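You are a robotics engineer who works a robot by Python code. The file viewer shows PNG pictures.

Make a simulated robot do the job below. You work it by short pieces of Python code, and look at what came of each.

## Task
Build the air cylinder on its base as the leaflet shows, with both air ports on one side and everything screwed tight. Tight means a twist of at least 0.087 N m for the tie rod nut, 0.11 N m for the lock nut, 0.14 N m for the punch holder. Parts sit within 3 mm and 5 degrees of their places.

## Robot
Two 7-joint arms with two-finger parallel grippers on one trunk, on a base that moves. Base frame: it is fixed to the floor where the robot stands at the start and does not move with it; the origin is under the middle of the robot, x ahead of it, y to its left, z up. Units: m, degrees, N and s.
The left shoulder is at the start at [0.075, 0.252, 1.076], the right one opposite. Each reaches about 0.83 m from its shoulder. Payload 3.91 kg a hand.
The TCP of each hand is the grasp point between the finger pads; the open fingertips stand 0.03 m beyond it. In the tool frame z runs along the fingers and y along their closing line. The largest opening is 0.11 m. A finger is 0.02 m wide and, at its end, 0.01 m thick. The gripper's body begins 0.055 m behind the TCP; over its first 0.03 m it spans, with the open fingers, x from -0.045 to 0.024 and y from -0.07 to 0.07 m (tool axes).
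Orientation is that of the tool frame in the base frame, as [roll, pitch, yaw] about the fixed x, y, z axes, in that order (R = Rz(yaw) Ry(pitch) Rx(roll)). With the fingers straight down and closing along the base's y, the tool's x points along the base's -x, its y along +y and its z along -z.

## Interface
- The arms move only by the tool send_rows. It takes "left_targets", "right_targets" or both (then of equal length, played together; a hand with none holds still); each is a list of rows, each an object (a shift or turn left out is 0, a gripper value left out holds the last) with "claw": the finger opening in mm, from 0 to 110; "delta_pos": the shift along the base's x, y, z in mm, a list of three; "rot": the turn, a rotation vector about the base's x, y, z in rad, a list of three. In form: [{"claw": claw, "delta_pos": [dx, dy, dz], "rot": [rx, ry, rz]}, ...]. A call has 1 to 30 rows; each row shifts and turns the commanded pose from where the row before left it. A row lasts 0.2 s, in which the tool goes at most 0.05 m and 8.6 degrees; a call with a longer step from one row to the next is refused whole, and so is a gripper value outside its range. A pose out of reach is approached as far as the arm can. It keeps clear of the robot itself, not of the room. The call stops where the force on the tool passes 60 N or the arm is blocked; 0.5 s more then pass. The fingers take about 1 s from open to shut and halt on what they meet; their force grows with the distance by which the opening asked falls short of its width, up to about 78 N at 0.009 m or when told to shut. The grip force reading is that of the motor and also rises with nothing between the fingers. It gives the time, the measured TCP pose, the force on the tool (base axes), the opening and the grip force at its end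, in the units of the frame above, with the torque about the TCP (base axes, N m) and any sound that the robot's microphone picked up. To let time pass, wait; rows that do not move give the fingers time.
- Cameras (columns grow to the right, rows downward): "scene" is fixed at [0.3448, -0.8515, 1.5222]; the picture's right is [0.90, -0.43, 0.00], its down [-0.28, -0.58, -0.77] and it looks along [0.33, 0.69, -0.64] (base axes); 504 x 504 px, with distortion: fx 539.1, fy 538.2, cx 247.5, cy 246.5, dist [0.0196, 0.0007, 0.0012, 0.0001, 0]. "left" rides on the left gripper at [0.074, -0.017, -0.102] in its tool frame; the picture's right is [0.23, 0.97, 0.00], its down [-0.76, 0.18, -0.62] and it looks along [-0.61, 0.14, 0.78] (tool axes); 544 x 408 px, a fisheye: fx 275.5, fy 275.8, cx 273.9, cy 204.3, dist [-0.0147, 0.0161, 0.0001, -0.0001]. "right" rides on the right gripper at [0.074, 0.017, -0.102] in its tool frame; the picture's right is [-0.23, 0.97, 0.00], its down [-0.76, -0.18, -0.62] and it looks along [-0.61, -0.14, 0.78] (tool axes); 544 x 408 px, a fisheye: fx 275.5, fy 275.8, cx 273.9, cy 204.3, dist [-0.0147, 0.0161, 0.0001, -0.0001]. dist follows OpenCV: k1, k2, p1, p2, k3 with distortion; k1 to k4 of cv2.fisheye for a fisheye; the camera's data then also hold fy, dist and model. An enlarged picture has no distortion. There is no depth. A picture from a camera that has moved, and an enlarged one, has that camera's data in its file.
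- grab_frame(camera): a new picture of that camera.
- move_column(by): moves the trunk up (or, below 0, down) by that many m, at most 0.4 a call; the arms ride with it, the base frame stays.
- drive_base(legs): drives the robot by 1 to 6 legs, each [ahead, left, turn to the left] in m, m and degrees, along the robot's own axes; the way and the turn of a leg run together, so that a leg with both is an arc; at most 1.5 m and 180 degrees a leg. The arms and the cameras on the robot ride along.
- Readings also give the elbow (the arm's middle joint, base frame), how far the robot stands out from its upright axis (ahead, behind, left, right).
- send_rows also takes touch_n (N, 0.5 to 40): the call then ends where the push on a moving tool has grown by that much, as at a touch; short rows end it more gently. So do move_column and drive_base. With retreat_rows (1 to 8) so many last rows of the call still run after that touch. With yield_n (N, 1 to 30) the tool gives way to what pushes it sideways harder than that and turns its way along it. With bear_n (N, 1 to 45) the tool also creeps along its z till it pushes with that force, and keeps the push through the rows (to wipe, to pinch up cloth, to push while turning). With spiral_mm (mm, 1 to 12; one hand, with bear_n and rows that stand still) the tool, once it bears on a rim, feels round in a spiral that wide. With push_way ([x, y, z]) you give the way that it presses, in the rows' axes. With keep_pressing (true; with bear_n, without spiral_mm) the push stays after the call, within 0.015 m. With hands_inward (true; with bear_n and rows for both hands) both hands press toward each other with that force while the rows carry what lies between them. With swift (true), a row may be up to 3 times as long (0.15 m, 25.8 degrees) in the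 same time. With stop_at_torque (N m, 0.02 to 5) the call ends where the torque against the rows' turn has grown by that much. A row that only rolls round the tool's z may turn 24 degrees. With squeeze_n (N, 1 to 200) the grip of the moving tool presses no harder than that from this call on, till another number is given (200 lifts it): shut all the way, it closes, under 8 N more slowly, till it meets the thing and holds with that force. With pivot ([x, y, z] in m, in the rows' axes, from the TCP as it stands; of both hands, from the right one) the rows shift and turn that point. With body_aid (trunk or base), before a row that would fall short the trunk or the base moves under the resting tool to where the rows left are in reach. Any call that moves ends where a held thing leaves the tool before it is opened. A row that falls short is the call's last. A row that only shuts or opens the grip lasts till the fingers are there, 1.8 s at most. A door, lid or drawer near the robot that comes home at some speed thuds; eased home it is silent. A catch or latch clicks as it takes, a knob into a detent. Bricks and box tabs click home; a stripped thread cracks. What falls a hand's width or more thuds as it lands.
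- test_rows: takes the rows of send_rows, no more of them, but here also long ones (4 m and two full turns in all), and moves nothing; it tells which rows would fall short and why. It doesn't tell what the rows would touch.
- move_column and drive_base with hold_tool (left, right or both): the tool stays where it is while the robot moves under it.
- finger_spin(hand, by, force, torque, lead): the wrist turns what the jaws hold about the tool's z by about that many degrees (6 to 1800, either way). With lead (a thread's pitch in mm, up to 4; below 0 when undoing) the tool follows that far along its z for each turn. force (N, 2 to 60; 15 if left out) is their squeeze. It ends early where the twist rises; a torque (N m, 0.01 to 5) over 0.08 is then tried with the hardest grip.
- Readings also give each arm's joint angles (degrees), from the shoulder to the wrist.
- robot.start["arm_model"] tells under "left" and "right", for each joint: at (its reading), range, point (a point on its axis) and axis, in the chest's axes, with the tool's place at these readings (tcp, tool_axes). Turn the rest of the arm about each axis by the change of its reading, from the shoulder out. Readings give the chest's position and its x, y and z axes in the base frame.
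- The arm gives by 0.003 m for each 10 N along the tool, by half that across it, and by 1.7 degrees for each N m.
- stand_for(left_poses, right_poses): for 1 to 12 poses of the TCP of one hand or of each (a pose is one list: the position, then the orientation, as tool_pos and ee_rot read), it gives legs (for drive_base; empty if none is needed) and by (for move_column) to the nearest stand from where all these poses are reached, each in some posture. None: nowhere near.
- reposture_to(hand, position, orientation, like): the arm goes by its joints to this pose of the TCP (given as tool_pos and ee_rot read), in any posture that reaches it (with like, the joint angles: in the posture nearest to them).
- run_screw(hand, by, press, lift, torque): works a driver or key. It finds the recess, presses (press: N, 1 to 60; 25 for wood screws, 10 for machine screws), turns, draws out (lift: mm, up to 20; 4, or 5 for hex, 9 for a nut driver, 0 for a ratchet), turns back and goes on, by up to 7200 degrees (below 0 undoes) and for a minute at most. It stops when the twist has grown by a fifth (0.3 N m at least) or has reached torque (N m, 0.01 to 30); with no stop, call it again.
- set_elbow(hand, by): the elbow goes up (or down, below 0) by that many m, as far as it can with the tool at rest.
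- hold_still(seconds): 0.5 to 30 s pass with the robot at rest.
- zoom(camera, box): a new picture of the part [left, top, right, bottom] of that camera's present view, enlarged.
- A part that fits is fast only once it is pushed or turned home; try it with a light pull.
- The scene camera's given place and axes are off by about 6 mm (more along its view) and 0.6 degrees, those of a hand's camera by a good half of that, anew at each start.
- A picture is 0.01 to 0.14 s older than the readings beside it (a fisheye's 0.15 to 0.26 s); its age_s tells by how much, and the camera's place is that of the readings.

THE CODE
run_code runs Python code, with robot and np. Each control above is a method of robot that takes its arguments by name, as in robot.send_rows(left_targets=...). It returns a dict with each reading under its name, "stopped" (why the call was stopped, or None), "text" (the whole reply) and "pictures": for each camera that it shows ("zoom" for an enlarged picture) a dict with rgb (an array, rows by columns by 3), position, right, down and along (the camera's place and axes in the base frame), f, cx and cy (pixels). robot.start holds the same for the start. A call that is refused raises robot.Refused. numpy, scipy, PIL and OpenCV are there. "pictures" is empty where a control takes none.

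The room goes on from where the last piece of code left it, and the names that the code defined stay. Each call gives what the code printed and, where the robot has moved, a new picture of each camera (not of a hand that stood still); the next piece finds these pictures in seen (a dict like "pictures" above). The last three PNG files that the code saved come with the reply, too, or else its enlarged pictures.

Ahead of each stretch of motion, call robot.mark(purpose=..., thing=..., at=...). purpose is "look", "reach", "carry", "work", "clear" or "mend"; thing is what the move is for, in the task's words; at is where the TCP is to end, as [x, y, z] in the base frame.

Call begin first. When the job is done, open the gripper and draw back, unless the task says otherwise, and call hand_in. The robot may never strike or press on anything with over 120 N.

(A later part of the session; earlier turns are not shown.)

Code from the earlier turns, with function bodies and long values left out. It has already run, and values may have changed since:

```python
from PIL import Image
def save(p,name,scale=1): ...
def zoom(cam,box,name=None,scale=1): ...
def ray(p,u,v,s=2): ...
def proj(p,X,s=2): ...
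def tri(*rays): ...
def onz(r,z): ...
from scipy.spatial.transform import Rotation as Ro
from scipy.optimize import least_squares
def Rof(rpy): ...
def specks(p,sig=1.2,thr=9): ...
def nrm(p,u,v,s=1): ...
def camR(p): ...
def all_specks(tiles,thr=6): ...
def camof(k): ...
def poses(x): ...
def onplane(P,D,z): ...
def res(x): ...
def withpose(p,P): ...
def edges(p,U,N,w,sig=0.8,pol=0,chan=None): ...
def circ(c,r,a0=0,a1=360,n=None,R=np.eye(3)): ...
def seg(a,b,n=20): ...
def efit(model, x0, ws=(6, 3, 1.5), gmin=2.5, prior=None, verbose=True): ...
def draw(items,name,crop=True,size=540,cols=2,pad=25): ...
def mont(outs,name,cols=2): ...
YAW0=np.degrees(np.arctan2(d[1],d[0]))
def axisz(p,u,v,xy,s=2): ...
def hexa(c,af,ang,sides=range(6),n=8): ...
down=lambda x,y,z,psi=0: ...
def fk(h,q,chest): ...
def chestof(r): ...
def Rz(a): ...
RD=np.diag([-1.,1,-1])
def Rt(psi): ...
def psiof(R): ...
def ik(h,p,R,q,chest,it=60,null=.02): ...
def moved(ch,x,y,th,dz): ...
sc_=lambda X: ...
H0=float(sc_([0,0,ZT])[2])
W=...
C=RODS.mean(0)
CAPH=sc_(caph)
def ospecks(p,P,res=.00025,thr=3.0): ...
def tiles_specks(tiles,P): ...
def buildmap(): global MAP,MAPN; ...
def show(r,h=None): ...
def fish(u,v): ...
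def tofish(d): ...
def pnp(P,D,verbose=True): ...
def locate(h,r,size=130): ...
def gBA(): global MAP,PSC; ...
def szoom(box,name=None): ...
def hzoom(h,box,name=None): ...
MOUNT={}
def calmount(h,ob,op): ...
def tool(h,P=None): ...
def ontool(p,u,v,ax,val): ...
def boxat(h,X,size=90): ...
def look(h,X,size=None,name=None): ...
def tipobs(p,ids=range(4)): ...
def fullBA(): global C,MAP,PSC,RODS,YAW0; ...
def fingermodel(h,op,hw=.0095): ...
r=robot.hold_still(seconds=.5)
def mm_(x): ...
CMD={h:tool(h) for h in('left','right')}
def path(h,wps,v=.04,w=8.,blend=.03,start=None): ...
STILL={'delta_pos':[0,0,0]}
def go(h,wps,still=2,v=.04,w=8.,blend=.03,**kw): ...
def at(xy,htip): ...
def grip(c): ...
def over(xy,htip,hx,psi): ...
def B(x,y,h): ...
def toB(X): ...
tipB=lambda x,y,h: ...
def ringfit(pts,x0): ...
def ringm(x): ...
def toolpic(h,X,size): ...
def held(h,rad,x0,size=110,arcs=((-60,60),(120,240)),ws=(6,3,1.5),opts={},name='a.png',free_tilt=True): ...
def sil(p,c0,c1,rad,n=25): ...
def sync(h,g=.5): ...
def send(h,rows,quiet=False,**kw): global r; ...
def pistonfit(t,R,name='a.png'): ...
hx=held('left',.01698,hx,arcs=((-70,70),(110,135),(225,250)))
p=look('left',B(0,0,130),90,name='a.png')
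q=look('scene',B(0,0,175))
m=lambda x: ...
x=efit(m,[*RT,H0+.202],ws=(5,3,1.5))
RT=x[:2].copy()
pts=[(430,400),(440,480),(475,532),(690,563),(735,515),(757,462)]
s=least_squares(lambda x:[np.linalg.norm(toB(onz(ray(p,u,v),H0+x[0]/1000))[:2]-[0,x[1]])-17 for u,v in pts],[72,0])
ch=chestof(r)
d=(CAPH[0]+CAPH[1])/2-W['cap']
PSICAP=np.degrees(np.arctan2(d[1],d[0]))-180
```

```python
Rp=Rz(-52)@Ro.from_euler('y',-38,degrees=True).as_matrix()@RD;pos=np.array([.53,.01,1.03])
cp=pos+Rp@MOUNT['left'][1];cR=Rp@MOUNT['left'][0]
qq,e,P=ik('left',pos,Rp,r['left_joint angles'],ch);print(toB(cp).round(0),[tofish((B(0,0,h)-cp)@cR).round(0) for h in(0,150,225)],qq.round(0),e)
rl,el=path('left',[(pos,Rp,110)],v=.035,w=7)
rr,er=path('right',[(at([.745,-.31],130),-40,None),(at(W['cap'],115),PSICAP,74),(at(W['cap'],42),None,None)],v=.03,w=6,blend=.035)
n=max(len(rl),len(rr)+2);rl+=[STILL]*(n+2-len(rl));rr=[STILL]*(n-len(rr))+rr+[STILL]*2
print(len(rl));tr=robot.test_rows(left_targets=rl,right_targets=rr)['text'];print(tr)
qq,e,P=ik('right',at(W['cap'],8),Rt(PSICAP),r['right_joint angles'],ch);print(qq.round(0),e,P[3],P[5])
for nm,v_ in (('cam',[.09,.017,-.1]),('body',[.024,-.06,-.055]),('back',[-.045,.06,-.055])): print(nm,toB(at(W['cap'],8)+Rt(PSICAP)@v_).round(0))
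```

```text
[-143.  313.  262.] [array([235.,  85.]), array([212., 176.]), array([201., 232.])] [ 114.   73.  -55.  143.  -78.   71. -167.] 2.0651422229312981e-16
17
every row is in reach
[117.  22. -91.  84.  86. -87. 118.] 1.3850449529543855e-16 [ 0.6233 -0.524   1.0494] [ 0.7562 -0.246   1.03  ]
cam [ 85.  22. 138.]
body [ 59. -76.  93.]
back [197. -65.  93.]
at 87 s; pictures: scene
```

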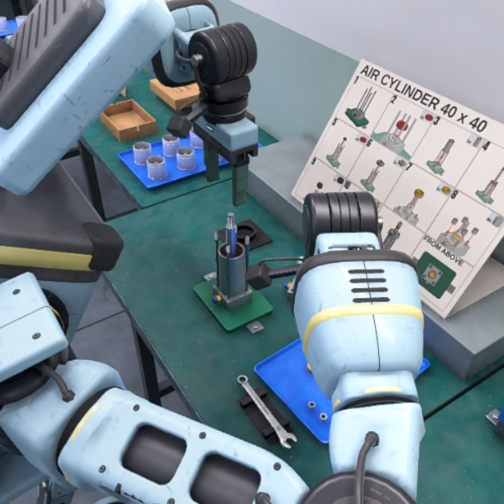

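```python
pos=np.array([.54,.01,1.03]);Rp=Rz(-50)@Ro.from_euler('y',-38,degrees=True).as_matrix()@RD
rl,el=path('left',[(pos,Rp,110)],v=.035,w=7)
rr,er=path('right',[(at([.765,-.335],130),-40,74),(at(W['cap'],115),PSICAP,74),(at(W['cap'],42),None,None)],v=.03,w=6,blend=.035)
n=max(len(rl),len(rr)+2);rl+=[STILL]*(n+2-len(rl));rr=[STILL]*(n-len(rr))+rr+[STILL]*2
robot.mark(purpose='reach',thing='head cap',at=list(at(W['cap'],7)))
r=robot.send_rows(left_targets=rl,right_targets=rr);show(r);CMD['left']=el;CMD['right']=er
sync('left');t,R=sync('right')
p=look('right',W['cap'],140)
def capm(x,p=None):
    return [(p,circ(np.array([x[0],x[1],x[2]])+Rz(x[3])@np.array([a,b,0])*.019,.0038),{}) for a in(-1,1) for b in(-1,1)]
x=efit(lambda x:capm(x,p),[*W['cap'],PSICAP],ws=(4,2,1));print((x[:3]-W['cap'])*1000,x[3]);draw(capm(x,p),'a.png',size=600,pad=70);xc=x
```

```text
left t 90.2 [0.5424, 0.0112, 1.0259] [-179.9, 38.1, 130.4] F [0.3, 0.2, 0.1] T [0.05, 0.0, 0.02] op 0.11 0.0 q [127.7, 73.6, -72.9, 142.1, -79.6, 65.6, -165.0]
right t 90.2 [0.7569, -0.247, 0.8697] [-179.9, -0.1, 132.1] F [-0.1, 0.4, -1.0] T [0.0, -0.03, -0.02] op 0.074 0.0 q [118.1, 21.9, -88.3, 84.3, 87.3, -90.2, 117.6]
  pnp 87 of 111 med 0.08 mm sd [0.01 0.01 0.01] [0.06 0.06 0.06]
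  corr [ 0.2  -0.05  0.02] [-1.5   3.92  2.78]
  tool [0.5396 0.0118 1.0299] B [-60.2  221.97 197.97] psi -49.57 err mm [-0.42  1.75 -0.06] deg [-0.08 -0.04  0.41] read-map [ 2.8 -0.6 -4. ]
  pnp 51 of 53 med 0.08 mm sd [0.01 0.02 0.01] [0.07 0.04 0.04]
  corr [-0.31  0.43 -0.2 ] [-3.4  -1.94 -0.7 ]
  tool [ 0.7557 -0.2456  0.8735] B [121.14 -60.95  41.55] psi -47.85 err mm [-0.5   0.42 -0.45] deg [-0.14  0.33  0.31] read-map [ 1.2 -1.4 -3.8]
   n 360 of 360 med px 0.4
[0.0001 0.1372 0.5616] -48.22873291325566
at 90 s; pictures: scene, right, left, a.png
```

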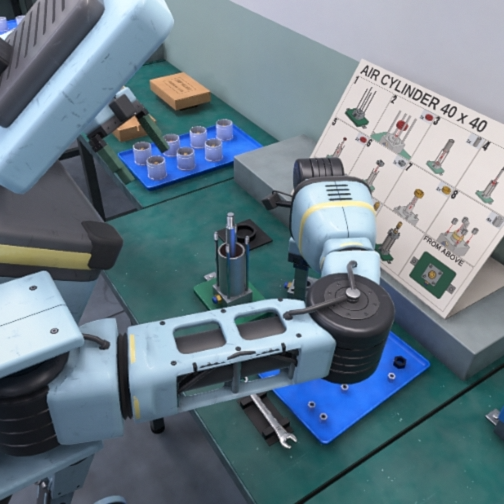

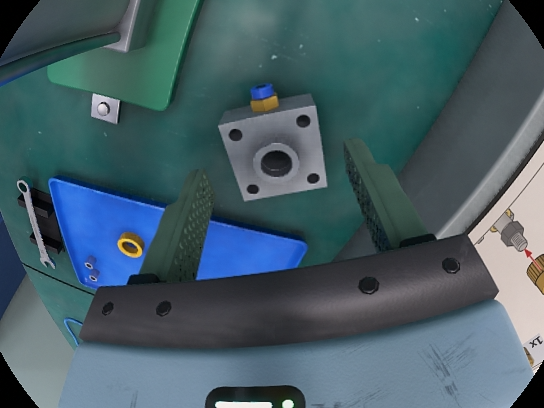

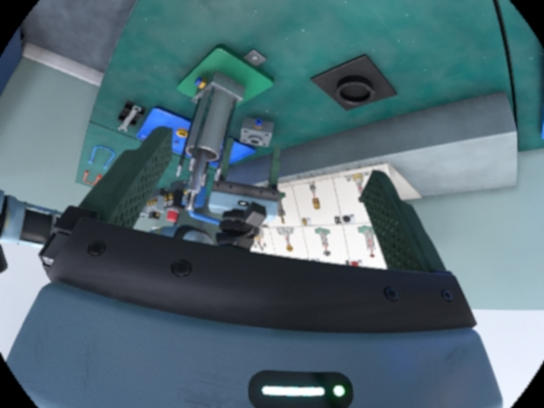

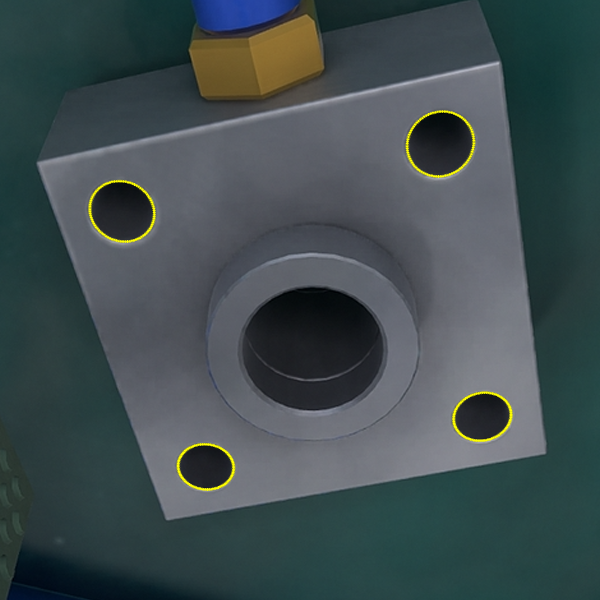

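```python
pl=look('left',t-[0,0,.02],90);draw([(pl,fingermodel('right',r['right_opening']+.0009),{})],'b.png',size=900,pad=40)
rows,end=path('right',[(at(xc,7),xc[3],None)],v=.016)
send('right',rows+[STILL,grip(0),STILL,STILL],squeeze_n=35);CMD['right']=end
t,R=sync('right',.3)
def capheld(x0):
    p=toolpic('right',x0[:3],150)
    m=lambda x:[(p,circ(x[:3]+Ro.from_rotvec(x[3:6]).apply(np.array([a,b,0])*.019),x[6],R=Ro.from_rotvec(x[3:6]).as_matrix()),{}) for a in(-1,1) for b in(-1,1)]
    x=efit(m,[*x0[:3],0,0,0,.0038],ws=(5,2,1));print('cap in tool',(x[:3]*1000).round(2),np.degrees(x[3:6]).round(2),x[6]*1000);draw(m(x),'a.png',size=600,pad=70);return x
hc=capheld(R.T@(xc[:3]-t))
```

```text
right t 93.0 [0.7578, -0.2464, 0.8351] [179.7, -0.1, 131.7] F [0.3, 0.6, 0.5] T [0.01, 0.03, -0.03] op 0.0535 29.7 q [116.2, 21.8, -91.0, 84.1, 85.3, -86.4, 118.1]
  pnp 39 of 45 med 0.07 mm sd [0.02 0.05 0.01] [0.13 0.05 0.04]
  corr [-0.31  0.48  0.03] [-3.81 -2.67 -1.47]
  tool [ 0.7562 -0.2453  0.8392] B [121.73 -60.67   7.24] psi -48.29 err mm [0.04 0.63 0.24] deg [-0.02 -0.28 -0.06] read-map [ 1.6 -1.1 -4.1]
   n 360 of 360 med px 0.17
cap in tool [-0.45 -0.22  9.01] [-0.1   0.07 -0.02] 3.859759873957308
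at 93 s; pictures: scene, right, b.png, a.png
```

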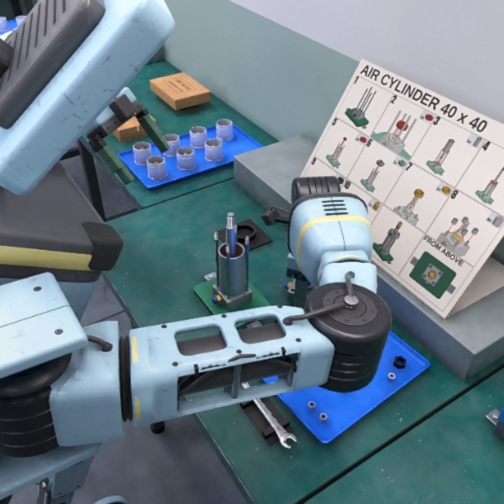

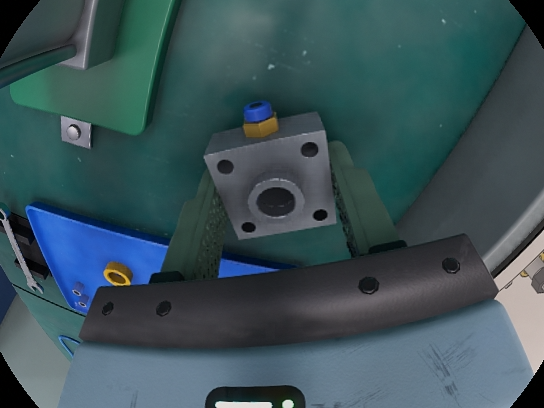

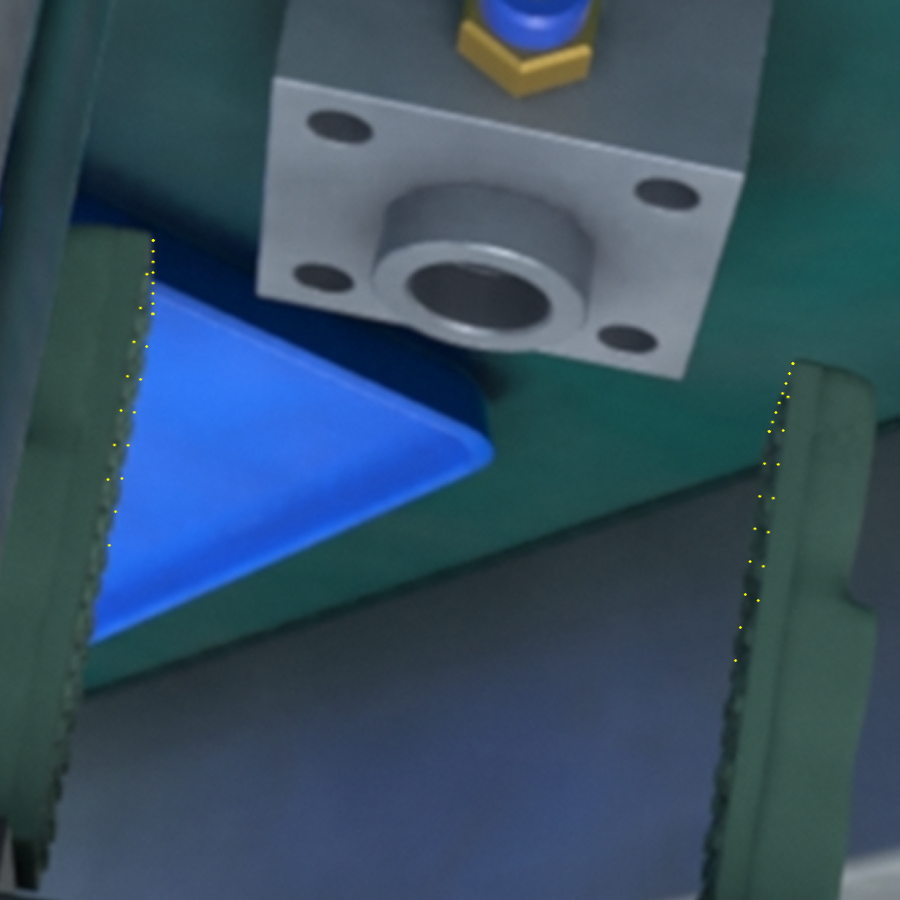

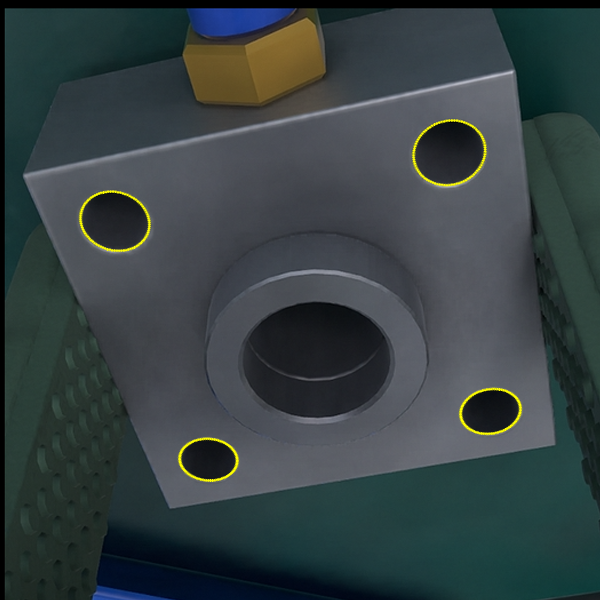

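```python
MOUNT['right']=(MOUNT['right'][0],MOUNT['right'][1]+[0,.0002,0]);hc[1]+=.0002
CMD['right']=(CMD['right'][0]-CMD['right'][1]@[0,.0002,0],CMD['right'][1])
robot.mark(purpose='carry',thing='head cap',at=list(at(C,129)))
wps=[(at(xc,100),xc[3],None),(at(xc[:2]+[-.015,0],238),-20,None),(over(RT,238,hc,YAW0),YAW0,None),(over(RT,214,hc,YAW0),None,None)]
rows,_=path('right',wps,v=.03,w=6.5,blend=.04);tr=robot.test_rows(right_targets=rows)['text'];print(tr);assert 'every row' in tr
go('right',wps,v=.03,w=6.5,blend=.04)
t,R=sync('right');hc=capheld(hc);print('cap',toB(t+R@hc[:3]))
pl=look('left',B(0,0,185),90,name='b.png')
```

```text
every row is in reach
right t 96.3 [0.6268, -0.2005, 1.0434] [179.8, -0.4, -172.7] F [0.2, -0.3, -1.7] T [0.0, 0.04, -0.02] op 0.0535 30.4 q [137.7, 17.8, -81.7, 100.2, 108.3, -99.7, 85.4]
  pnp 155 of 179 med 0.09 mm sd [0.   0.01 0.  ] [0.05 0.05 0.02]
  corr [-0.2   0.46 -0.13] [-1.42 -2.84 -1.44]
  tool [ 0.6256 -0.2001  1.0467] B [ -1.97   0.81 214.68] psi 7.24 err mm [-0.58 -0.11  0.68] deg [ 0.04  0.34 -0.11] read-map [ 1.2 -0.4 -3.3]
   n 360 of 360 med px 0.16
cap in tool [-0.5  -0.02  9.03] [-0.14  0.09 -0.04] 3.863943635365173
cap [ -1.5222   0.7957 235.6443]
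at 96 s; pictures: scene, right, a.png, b.png
```

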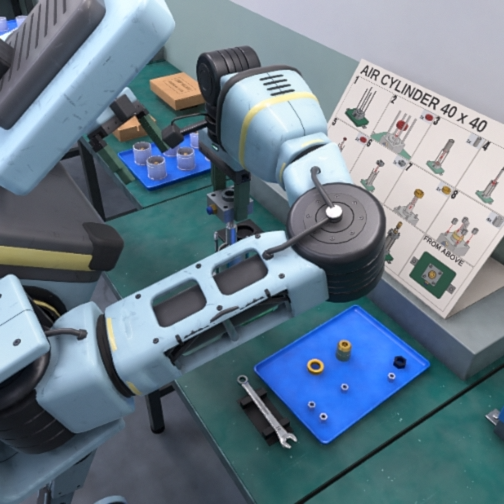

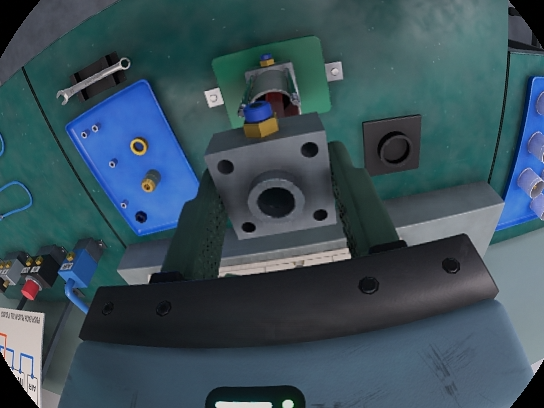

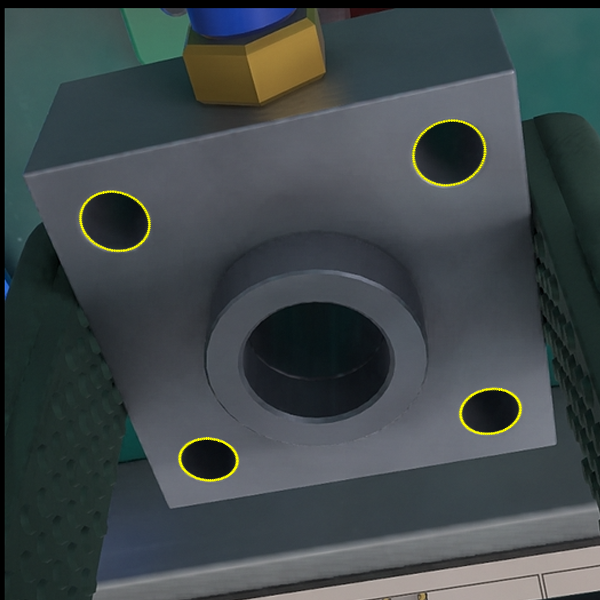

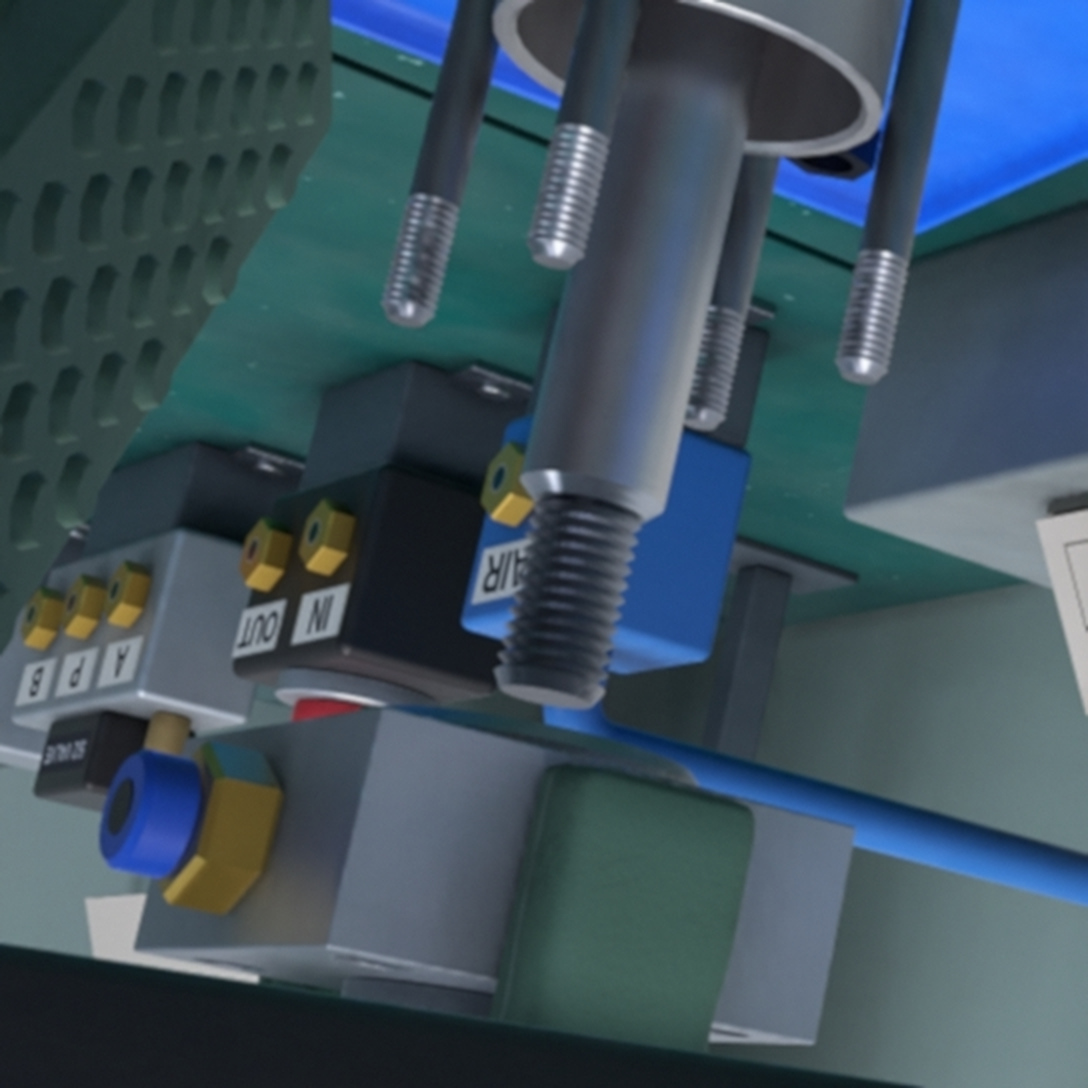

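```python
go('right',[(over(RT,186,hc,YAW0)+[.0002,0,0],YAW0,None),(over(C,167,hc,YAW0),None,None)],v=.005,touch_n=5)
t,R=sync('right');hc=capheld(hc);print('cap top',toB(t+R@hc[:3]),'bottom',toB(t+R@(hc[:3]+[0,0,.024])))
def side(X=None,size=90,name='b.png'):
    p=look('left',B(0,0,165) if X is None else X,size)
    if name: Image.fromarray(p['rgb']).resize((1000,1000),Image.LANCZOS).rotate(191,Image.BICUBIC).save(name)
    return p
pl=side()
```

```text
right t 99.1 [0.6287, -0.2009, 0.9969] [-180.0, 0.0, -172.9] F [-0.3, 0.1, -1.7] T [0.01, 0.02, -0.02] op 0.0535 30.2 q [134.2, 18.7, -85.5, 103.7, 103.9, -95.4, 86.3]
  pnp 166 of 196 med 0.09 mm sd [0.   0.01 0.  ] [0.04 0.04 0.02]
  corr [-0.3   0.41 -0.08] [-1.99 -0.79 -1.11]
  tool [ 0.6277 -0.2006  0.9993] B [ -0.     0.12 167.32] psi 7.17 err mm [0.48 0.16 0.32] deg [-0.13 -0.14 -0.18] read-map [ 1.  -0.3 -2.4]
   n 360 of 360 med px 0.16
cap in tool [-0.5  -0.02  9.02] [-0.14  0.08 -0.03] 3.8678367812138137
cap top [  0.512    0.0757 188.3044] bottom [  0.5619   0.0134 164.3045]
at 99 s; pictures: scene, right, a.png, b.png
```

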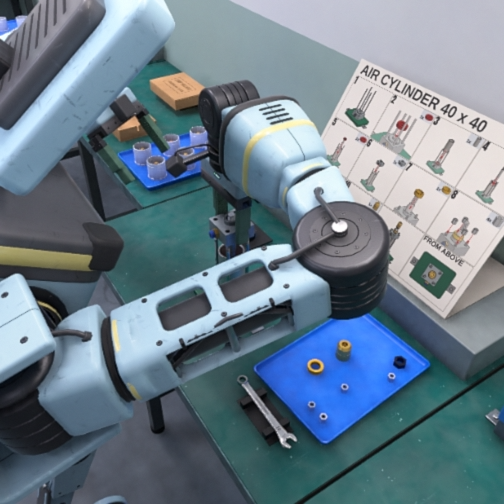

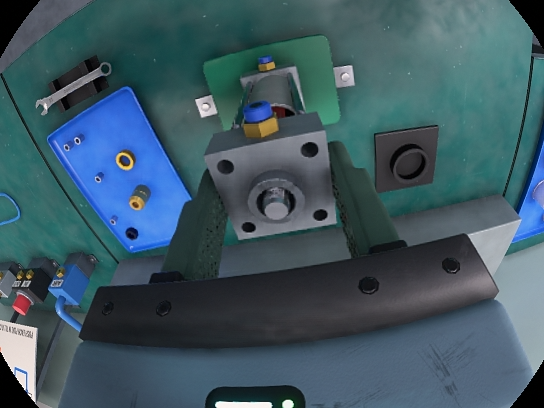

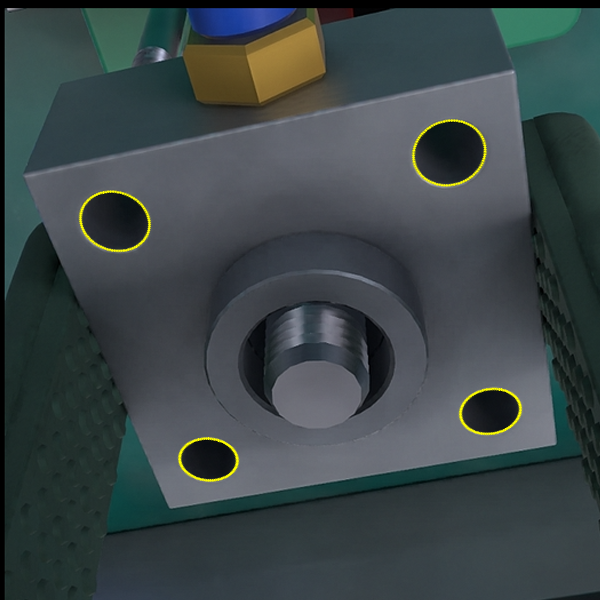

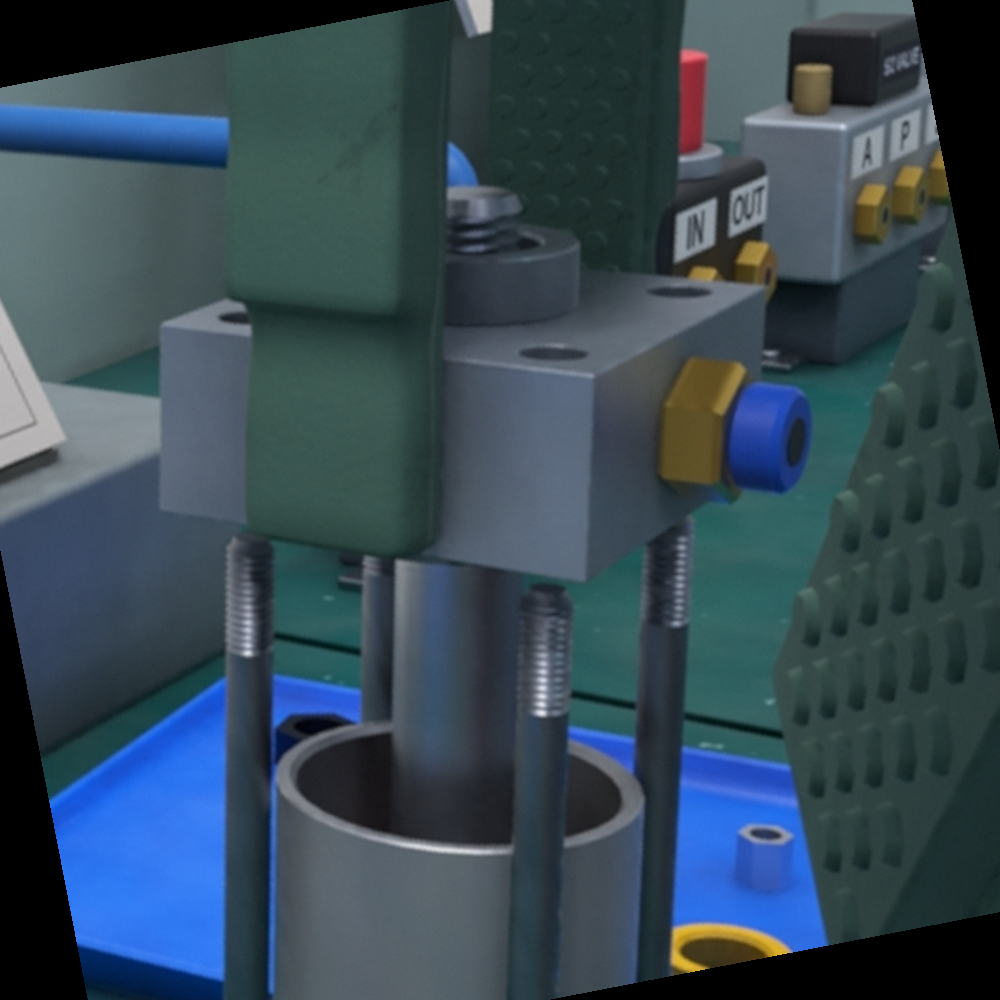

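```python
go('right',[(over(C,163,hc,YAW0)-[.0002,0,0],YAW0,None),(over(C,127,hc,YAW0)-[.0002,0,0],None,None)],v=.004,touch_n=9)
t,R=sync('right',0);hc=capheld(hc);print('cap top',toB(t+R@hc[:3]))
pl=side(B(0,0,150))
```

```text
right t 102.2 [0.6297, -0.2017, 0.9578] [-180.0, 0.0, -172.9] F [0.9, 0.3, 4.6] T [-0.03, 0.04, 0.03] op 0.0535 30.1 q [130.6, 19.1, -87.7, 105.7, 99.8, -92.7, 87.2]
  pnp 172 of 201 med 0.08 mm sd [0.   0.01 0.  ] [0.03 0.03 0.01]
  corr [-0.28  0.47 -0.03] [-1.9  -1.8   0.41]
  tool [ 0.6269 -0.2009  0.9611] B [ -0.85  -0.08 129.12] psi 7.14 err mm [-0.14 -0.14  2.12] deg [-0.09 -0.15 -0.21] read-map [ 2.8 -0.8 -3.3]
   n 283 of 360 med px 0.47
cap in tool [-0.2  -0.19  8.91] [ 0.27 -0.16  0.16] 3.6580744623401387
cap top [ -0.6354  -0.2791 150.2156]
at 102 s; pictures: scene, right, a.png, b.png
```

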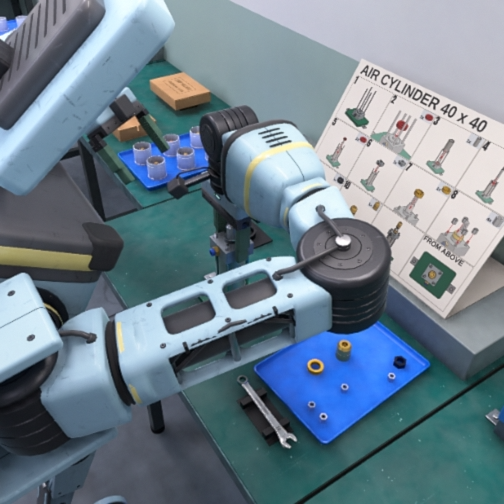

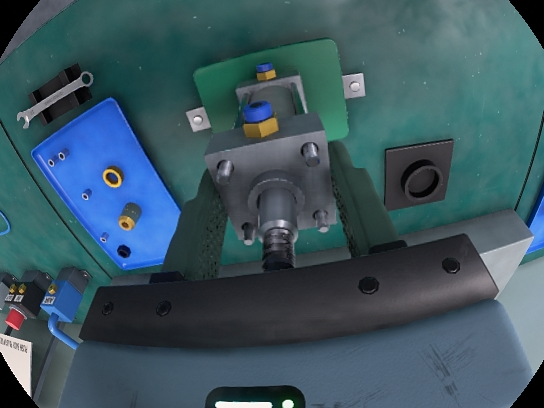

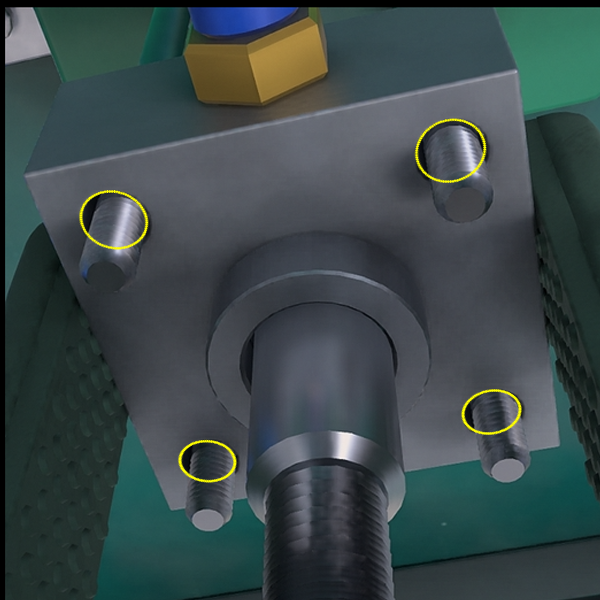

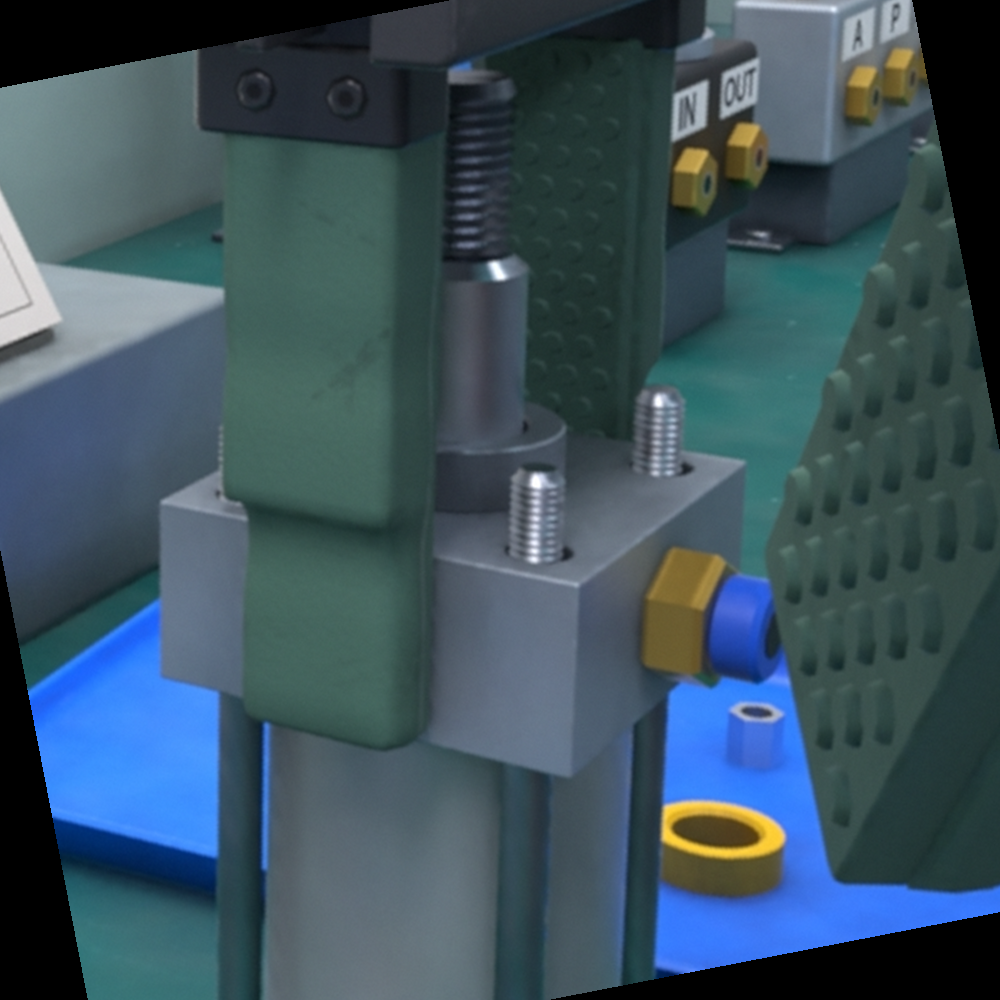

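```python
robot.mark(purpose='clear',thing='head cap',at=list(at(C,215)))
send('right',[grip(66)],quiet=True)
robot.mark(purpose='reach',thing='yellow ring',at=list(at(W['gland'],4.6)))
go('right',[(at(C,230),YAW0,None),(at(W['gland']+[-.02,.07,0],225),None,42),(at(W['gland'],90),None,None),(at(W['gland'],19),None,None)],v=.04,blend=.025)
t,R=sync('right',.6)
p=look('right',W['gland'],90)
m=lambda x:[(p,circ([x[0],x[1],W['gland'][2]],x[2]),{})]
x=efit(m,[*W['gland'][:2],.013]);print((x[:2]-W['gland'][:2])*1000,x[2]);it=m(x);W['gland'][:2]=x[:2];RG=x[2]
q=look('scene',B(0,0,175));m=lambda x:[(q,circ([x[0],x[1],H0+.2021],.005),{})]
x=efit(m,C[:2],ws=(5,3,1.5));print('rod top',toB([*x,H0]));draw(it+m(x),'a.png',size=600,pad=100)
```

```text
right t 106.2 [0.6875, -0.3998, 0.8463] [179.6, 0.0, -172.9] F [0.0, -0.5, 0.1] T [0.05, 0.02, 0.02] op 0.0421 0.1 q [118.3, 51.1, -93.0, 113.6, 86.1, -85.5, 62.9]
  pnp 66 of 73 med 0.06 mm sd [0.01 0.01 0.01] [0.04 0.05 0.02]
  corr [-0.26  0.47 -0.11] [-3.   -1.42  1.02]
  tool [ 0.6864 -0.3995  0.8499] B [  32.78 -204.7    17.95] psi 7.23 err mm [ 0.58 -0.01 -1.05] deg [ 0.21 -0.09 -0.13] read-map [ 1.1 -0.3 -3.6]
   n 90 of 90 med px 0.16
[-0.0501  0.0051] 0.012971675498718832
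   n 89 of 90 med px 0.05
rod top [-0.4817  0.4001  0.    ]
at 106 s; pictures: scene, right, a.png
```

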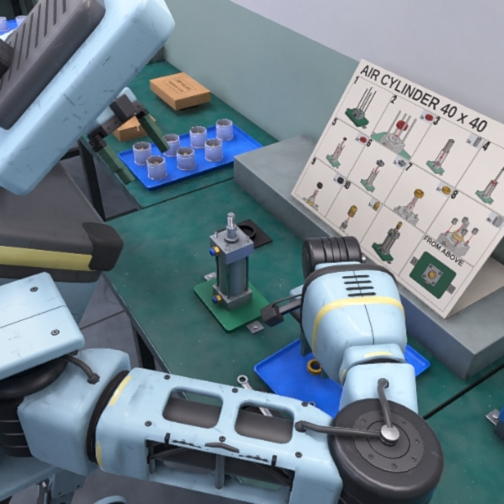

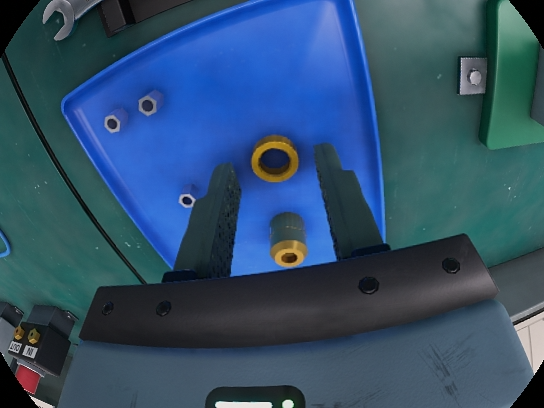

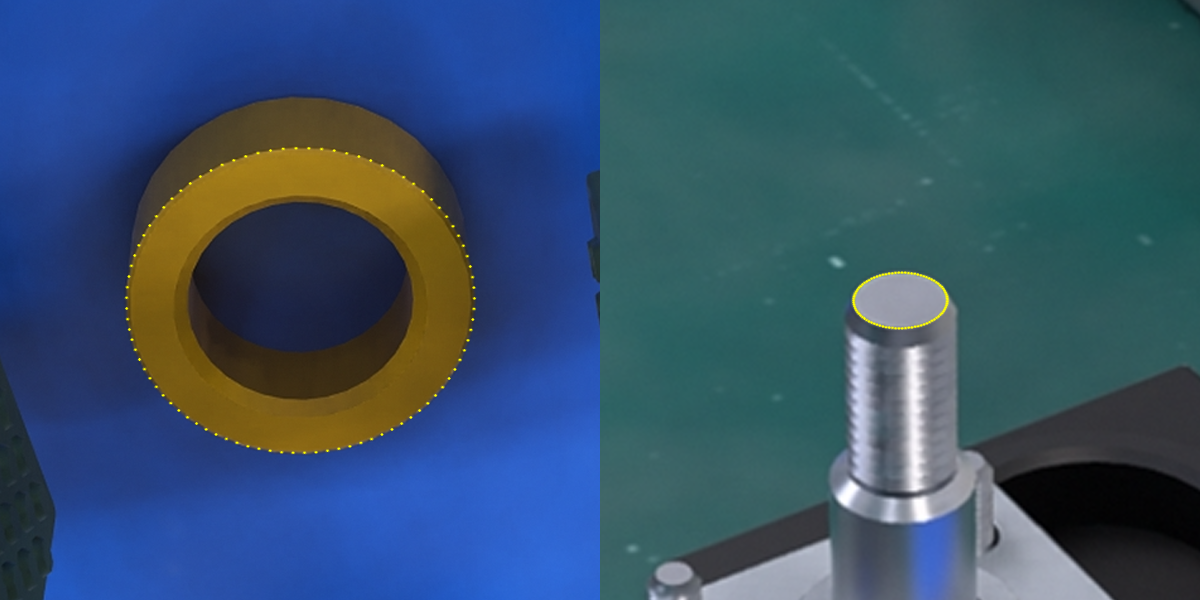

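```python
RT=x.copy()
rows,end=path('right',[(at(W['gland'],4.5),YAW0,None)],v=.007)
send('right',rows+[STILL,grip(0),STILL,STILL],squeeze_n=18);CMD['right']=end
t,R=sync('right',.3)
hg=held('right',RG,R.T@(W['gland']-t),size=90)
robot.mark(purpose='carry',thing='yellow ring',at=list(at(C,160)))
go('right',[(at(W['gland'],45),YAW0,None)],v=.016,still=0)
h2=held('right',RG,hg,size=90)
```

```text
right t 109.1 [0.6881, -0.3994, 0.8336] [179.9, 0.0, -172.6] F [0.3, 0.3, 2.9] T [0.01, 0.01, 0.0] op 0.0253 20.8 q [116.9, 50.8, -93.6, 113.3, 84.5, -84.6, 62.7]
  pnp 52 of 54 med 0.07 mm sd [0.01 0.01 0.01] [0.04 0.05 0.03]
  corr [-0.3   0.44 -0.04] [-3.1  -2.55  0.75]
  tool [ 0.6859 -0.3996  0.8372] B [  32.21 -204.72    5.21] psi 7.56 err mm [ 0.07 -0.11  0.71] deg [-0.1  -0.17  0.21] read-map [ 2.2  0.2 -3.6]
   n 61 of 60 med px 0.16
  held (tool frame) mm [ 0.25  0.04 22.31] tilt [-0.14  0.16]
right t 110.3 [0.6861, -0.3995, 0.8739] [179.9, 0.0, -172.6] F [0.2, 0.2, -0.4] T [0.03, 0.02, 0.01] op 0.0253 21.1 q [121.0, 51.2, -92.2, 114.0, 88.8, -87.8, 62.7]
   n 61 of 60 med px 0.16
  held (tool frame) mm [ 0.23  0.04 22.35] tilt [-0.18  0.06]
at 110 s; pictures: scene, right, a.png
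```

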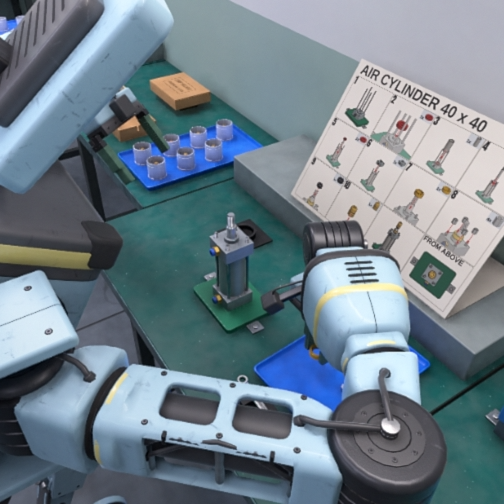

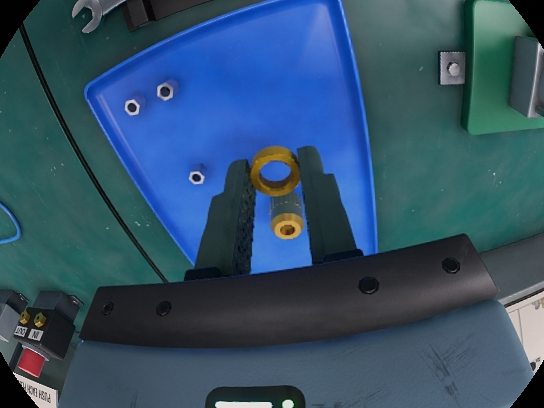

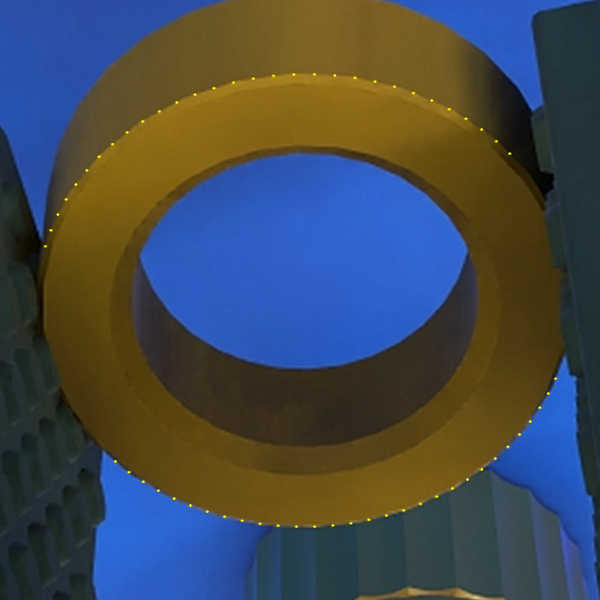

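```python
hg=h2
go('right',[(at(W['gland'],130),YAW0,None),(tipB(12,-85,232),None,None),(over(RT,232,hg,YAW0),None,None),(over(RT,208,hg,YAW0),None,None)],v=.026,blend=.05)
t,R=sync('right');hg=held('right',RG,hg,size=90);print('ring',toB(t+R@hg[:3]))
```

```text
right t 113.8 [0.6282, -0.2012, 1.0374] [179.9, 0.0, -172.6] F [-0.2, -0.3, -0.9] T [-0.01, -0.03, 0.03] op 0.0253 20.7 q [138.1, 18.0, -83.2, 100.8, 108.0, -98.4, 84.9]
  pnp 189 of 209 med 0.10 mm sd [0.   0.01 0.  ] [0.05 0.04 0.02]
  corr [-0.23  0.46 -0.15] [-2.61 -2.    1.07]
  tool [ 0.6268 -0.2002  1.0402] B [ -0.84   0.55 208.27] psi 7.52 err mm [-0.61  0.12  0.27] deg [-0.12 -0.15  0.17] read-map [ 1.4 -1.  -2.8]
   n 61 of 60 med px 0.13
  held (tool frame) mm [ 0.22  0.03 22.3 ] tilt [-0.17 -0.09]
ring [ -1.0048   0.5312 215.9704]
at 114 s; pictures: scene, right, a.png
```

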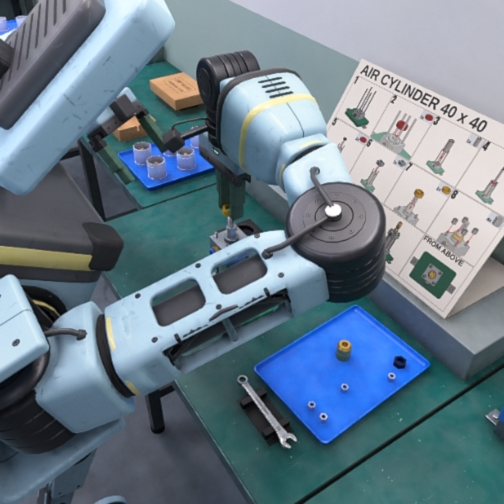

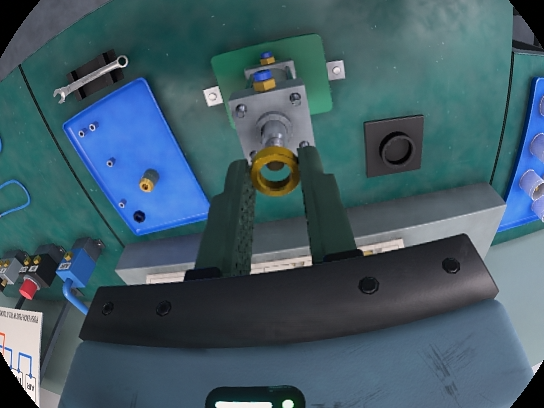

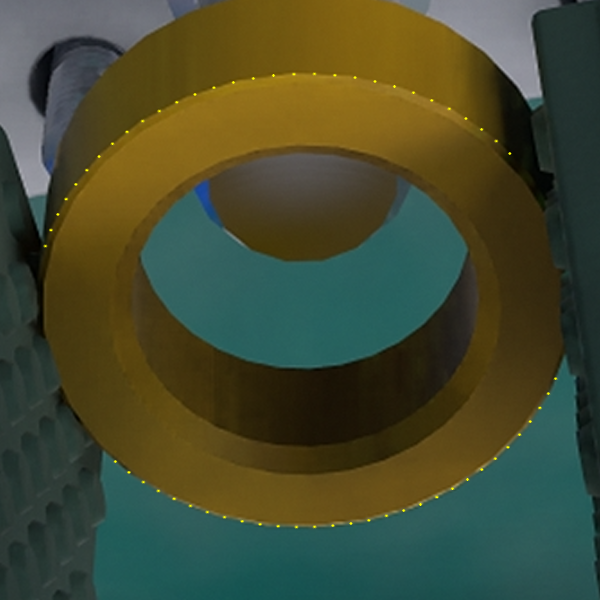

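```python
go('right',[(over(RT,200,hg,YAW0)+[.0002,0,0],YAW0,None),(over(RT,159.3,hg,YAW0)+[.0003,-.0001,0],None,None)],v=.005,touch_n=6)
t,R=sync('right',0);hg=held('right',RG,hg,size=90,arcs=((-70,70),(110,125),(235,250)));print('ring',toB(t+R@hg[:3]))
pl=side(B(0,0,165))
```

```text
right t 116.7 [0.6295, -0.2015, 0.9882] [179.9, 0.0, -172.5] F [-0.2, -0.9, 1.2] T [0.01, -0.02, 0.07] op 0.0253 21.5 q [134.2, 18.9, -86.7, 104.1, 103.5, -94.2, 85.9]
   >> ['heard: snap']
  pnp 187 of 211 med 0.09 mm sd [0.   0.01 0.  ] [0.04 0.04 0.02]
  corr [-0.36  0.39 -0.12] [-2.15 -1.62 -0.5 ]
  tool [ 0.6276 -0.2007  0.9915] B [ -0.12  -0.04 159.56] psi 7.57 err mm [-0.1  -0.29  0.26] deg [-0.11 -0.16  0.21] read-map [ 1.9 -0.8 -3.3]
   n 49 of 51 med px 0.41
  held (tool frame) mm [-0.58 -0.25 23.3 ] tilt [-2.09 -1.98]
ring [  0.5228  -0.3401 166.2579]
at 117 s; pictures: scene, right, a.png, b.png
```

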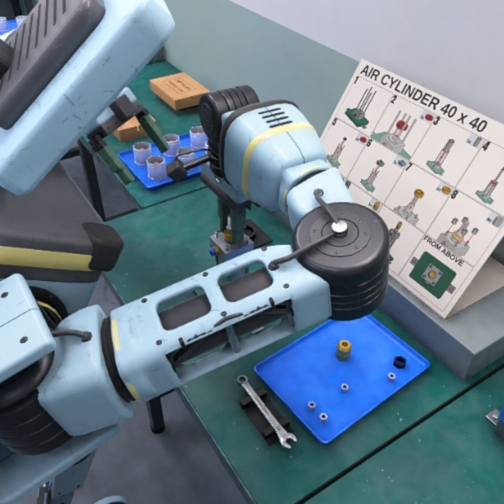

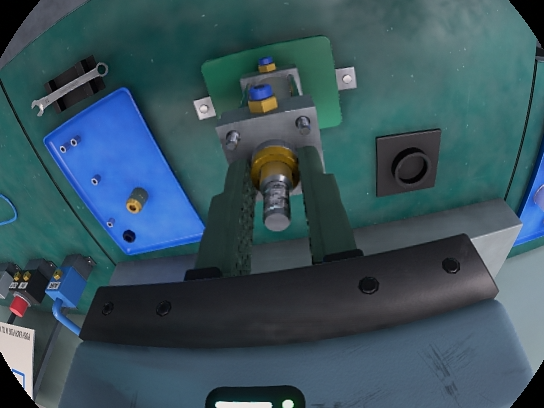

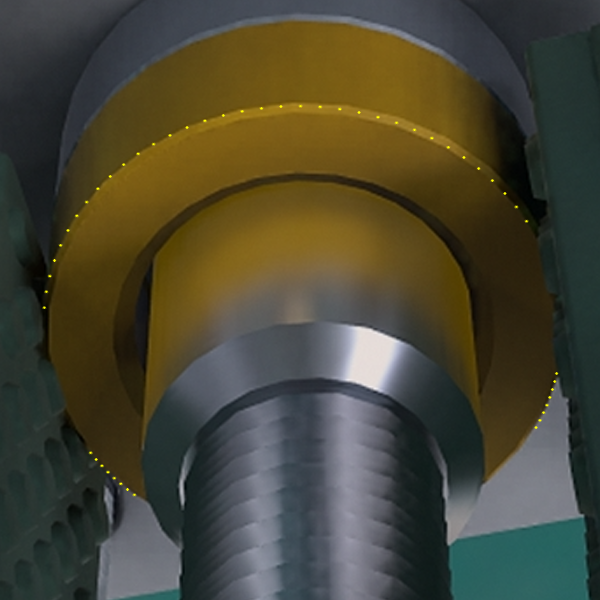

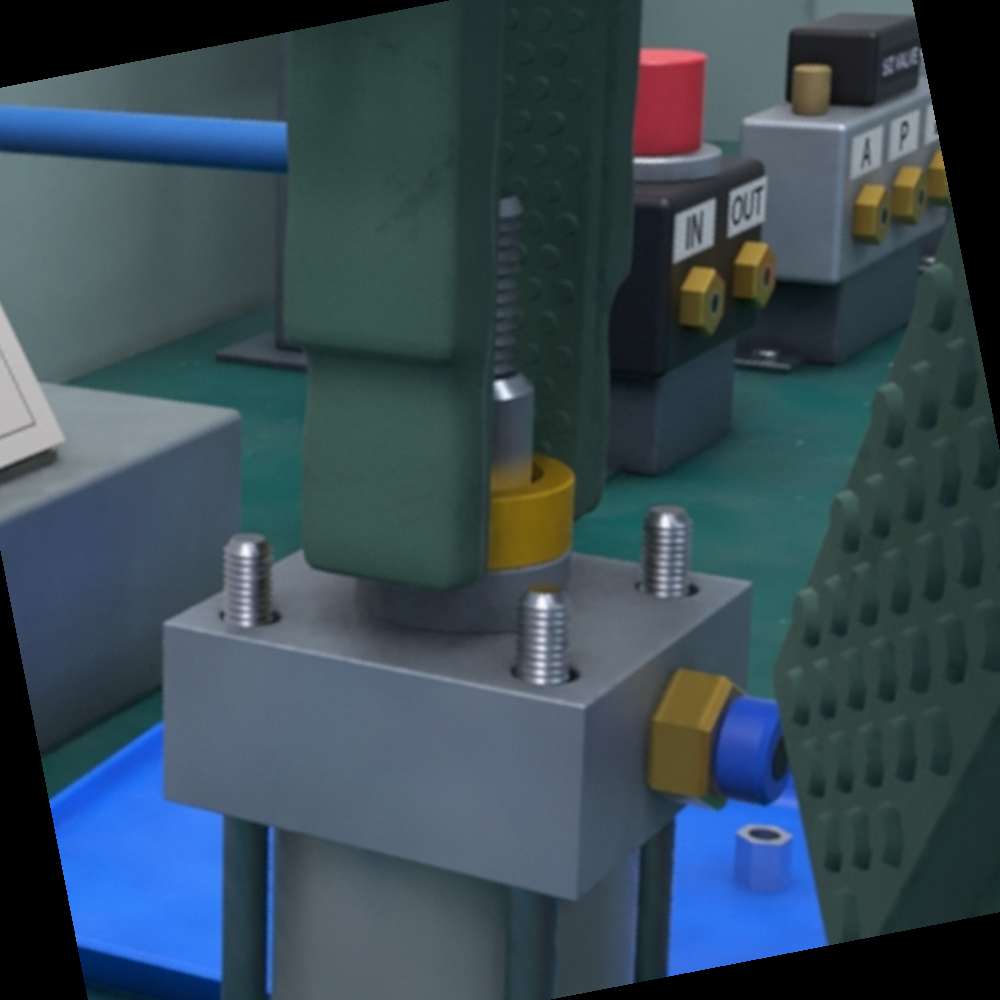

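```python
robot.mark(purpose='work',thing='yellow ring',at=list(t))
c0=CMD['right'][0].copy()
go('right',[(c0-[0,0,.0035],None,None)],v=.002,still=2)
pa=side(B(0,0,150),name='a.png')
go('right',[(c0+[0,0,.0025],None,None)],v=.003,still=2)
t,R=sync('right',0)
pb=side(B(0,0,150),name='b.png')
```

```text
right t 117.8 [0.6294, -0.2015, 0.9882] [179.9, 0.1, -172.6] F [-0.3, -0.9, 7.0] T [-0.03, 0.02, 0.0] op 0.0253 20.8 q [134.2, 18.9, -86.7, 104.1, 103.4, -94.1, 85.9]
right t 118.9 [0.6292, -0.2022, 0.9897] [179.9, 0.0, -172.5] F [0.5, -0.4, -1.4] T [0.0, 0.01, -0.02] op 0.0253 20.9 q [134.3, 18.8, -86.5, 104.0, 103.7, -94.4, 85.9]
  pnp 186 of 208 med 0.09 mm sd [0.   0.01 0.  ] [0.04 0.04 0.02]
  corr [-0.25  0.5  -0.12] [-2.27 -2.26 -0.41]
  tool [ 0.6275 -0.2008  0.9929] B [ -0.21  -0.09 160.96] psi 7.58 err mm [-0.18 -0.35 -0.84] deg [-0.11 -0.14  0.22] read-map [ 1.7 -1.4 -3.2]
at 119 s; pictures: scene, a.png, b.png
```

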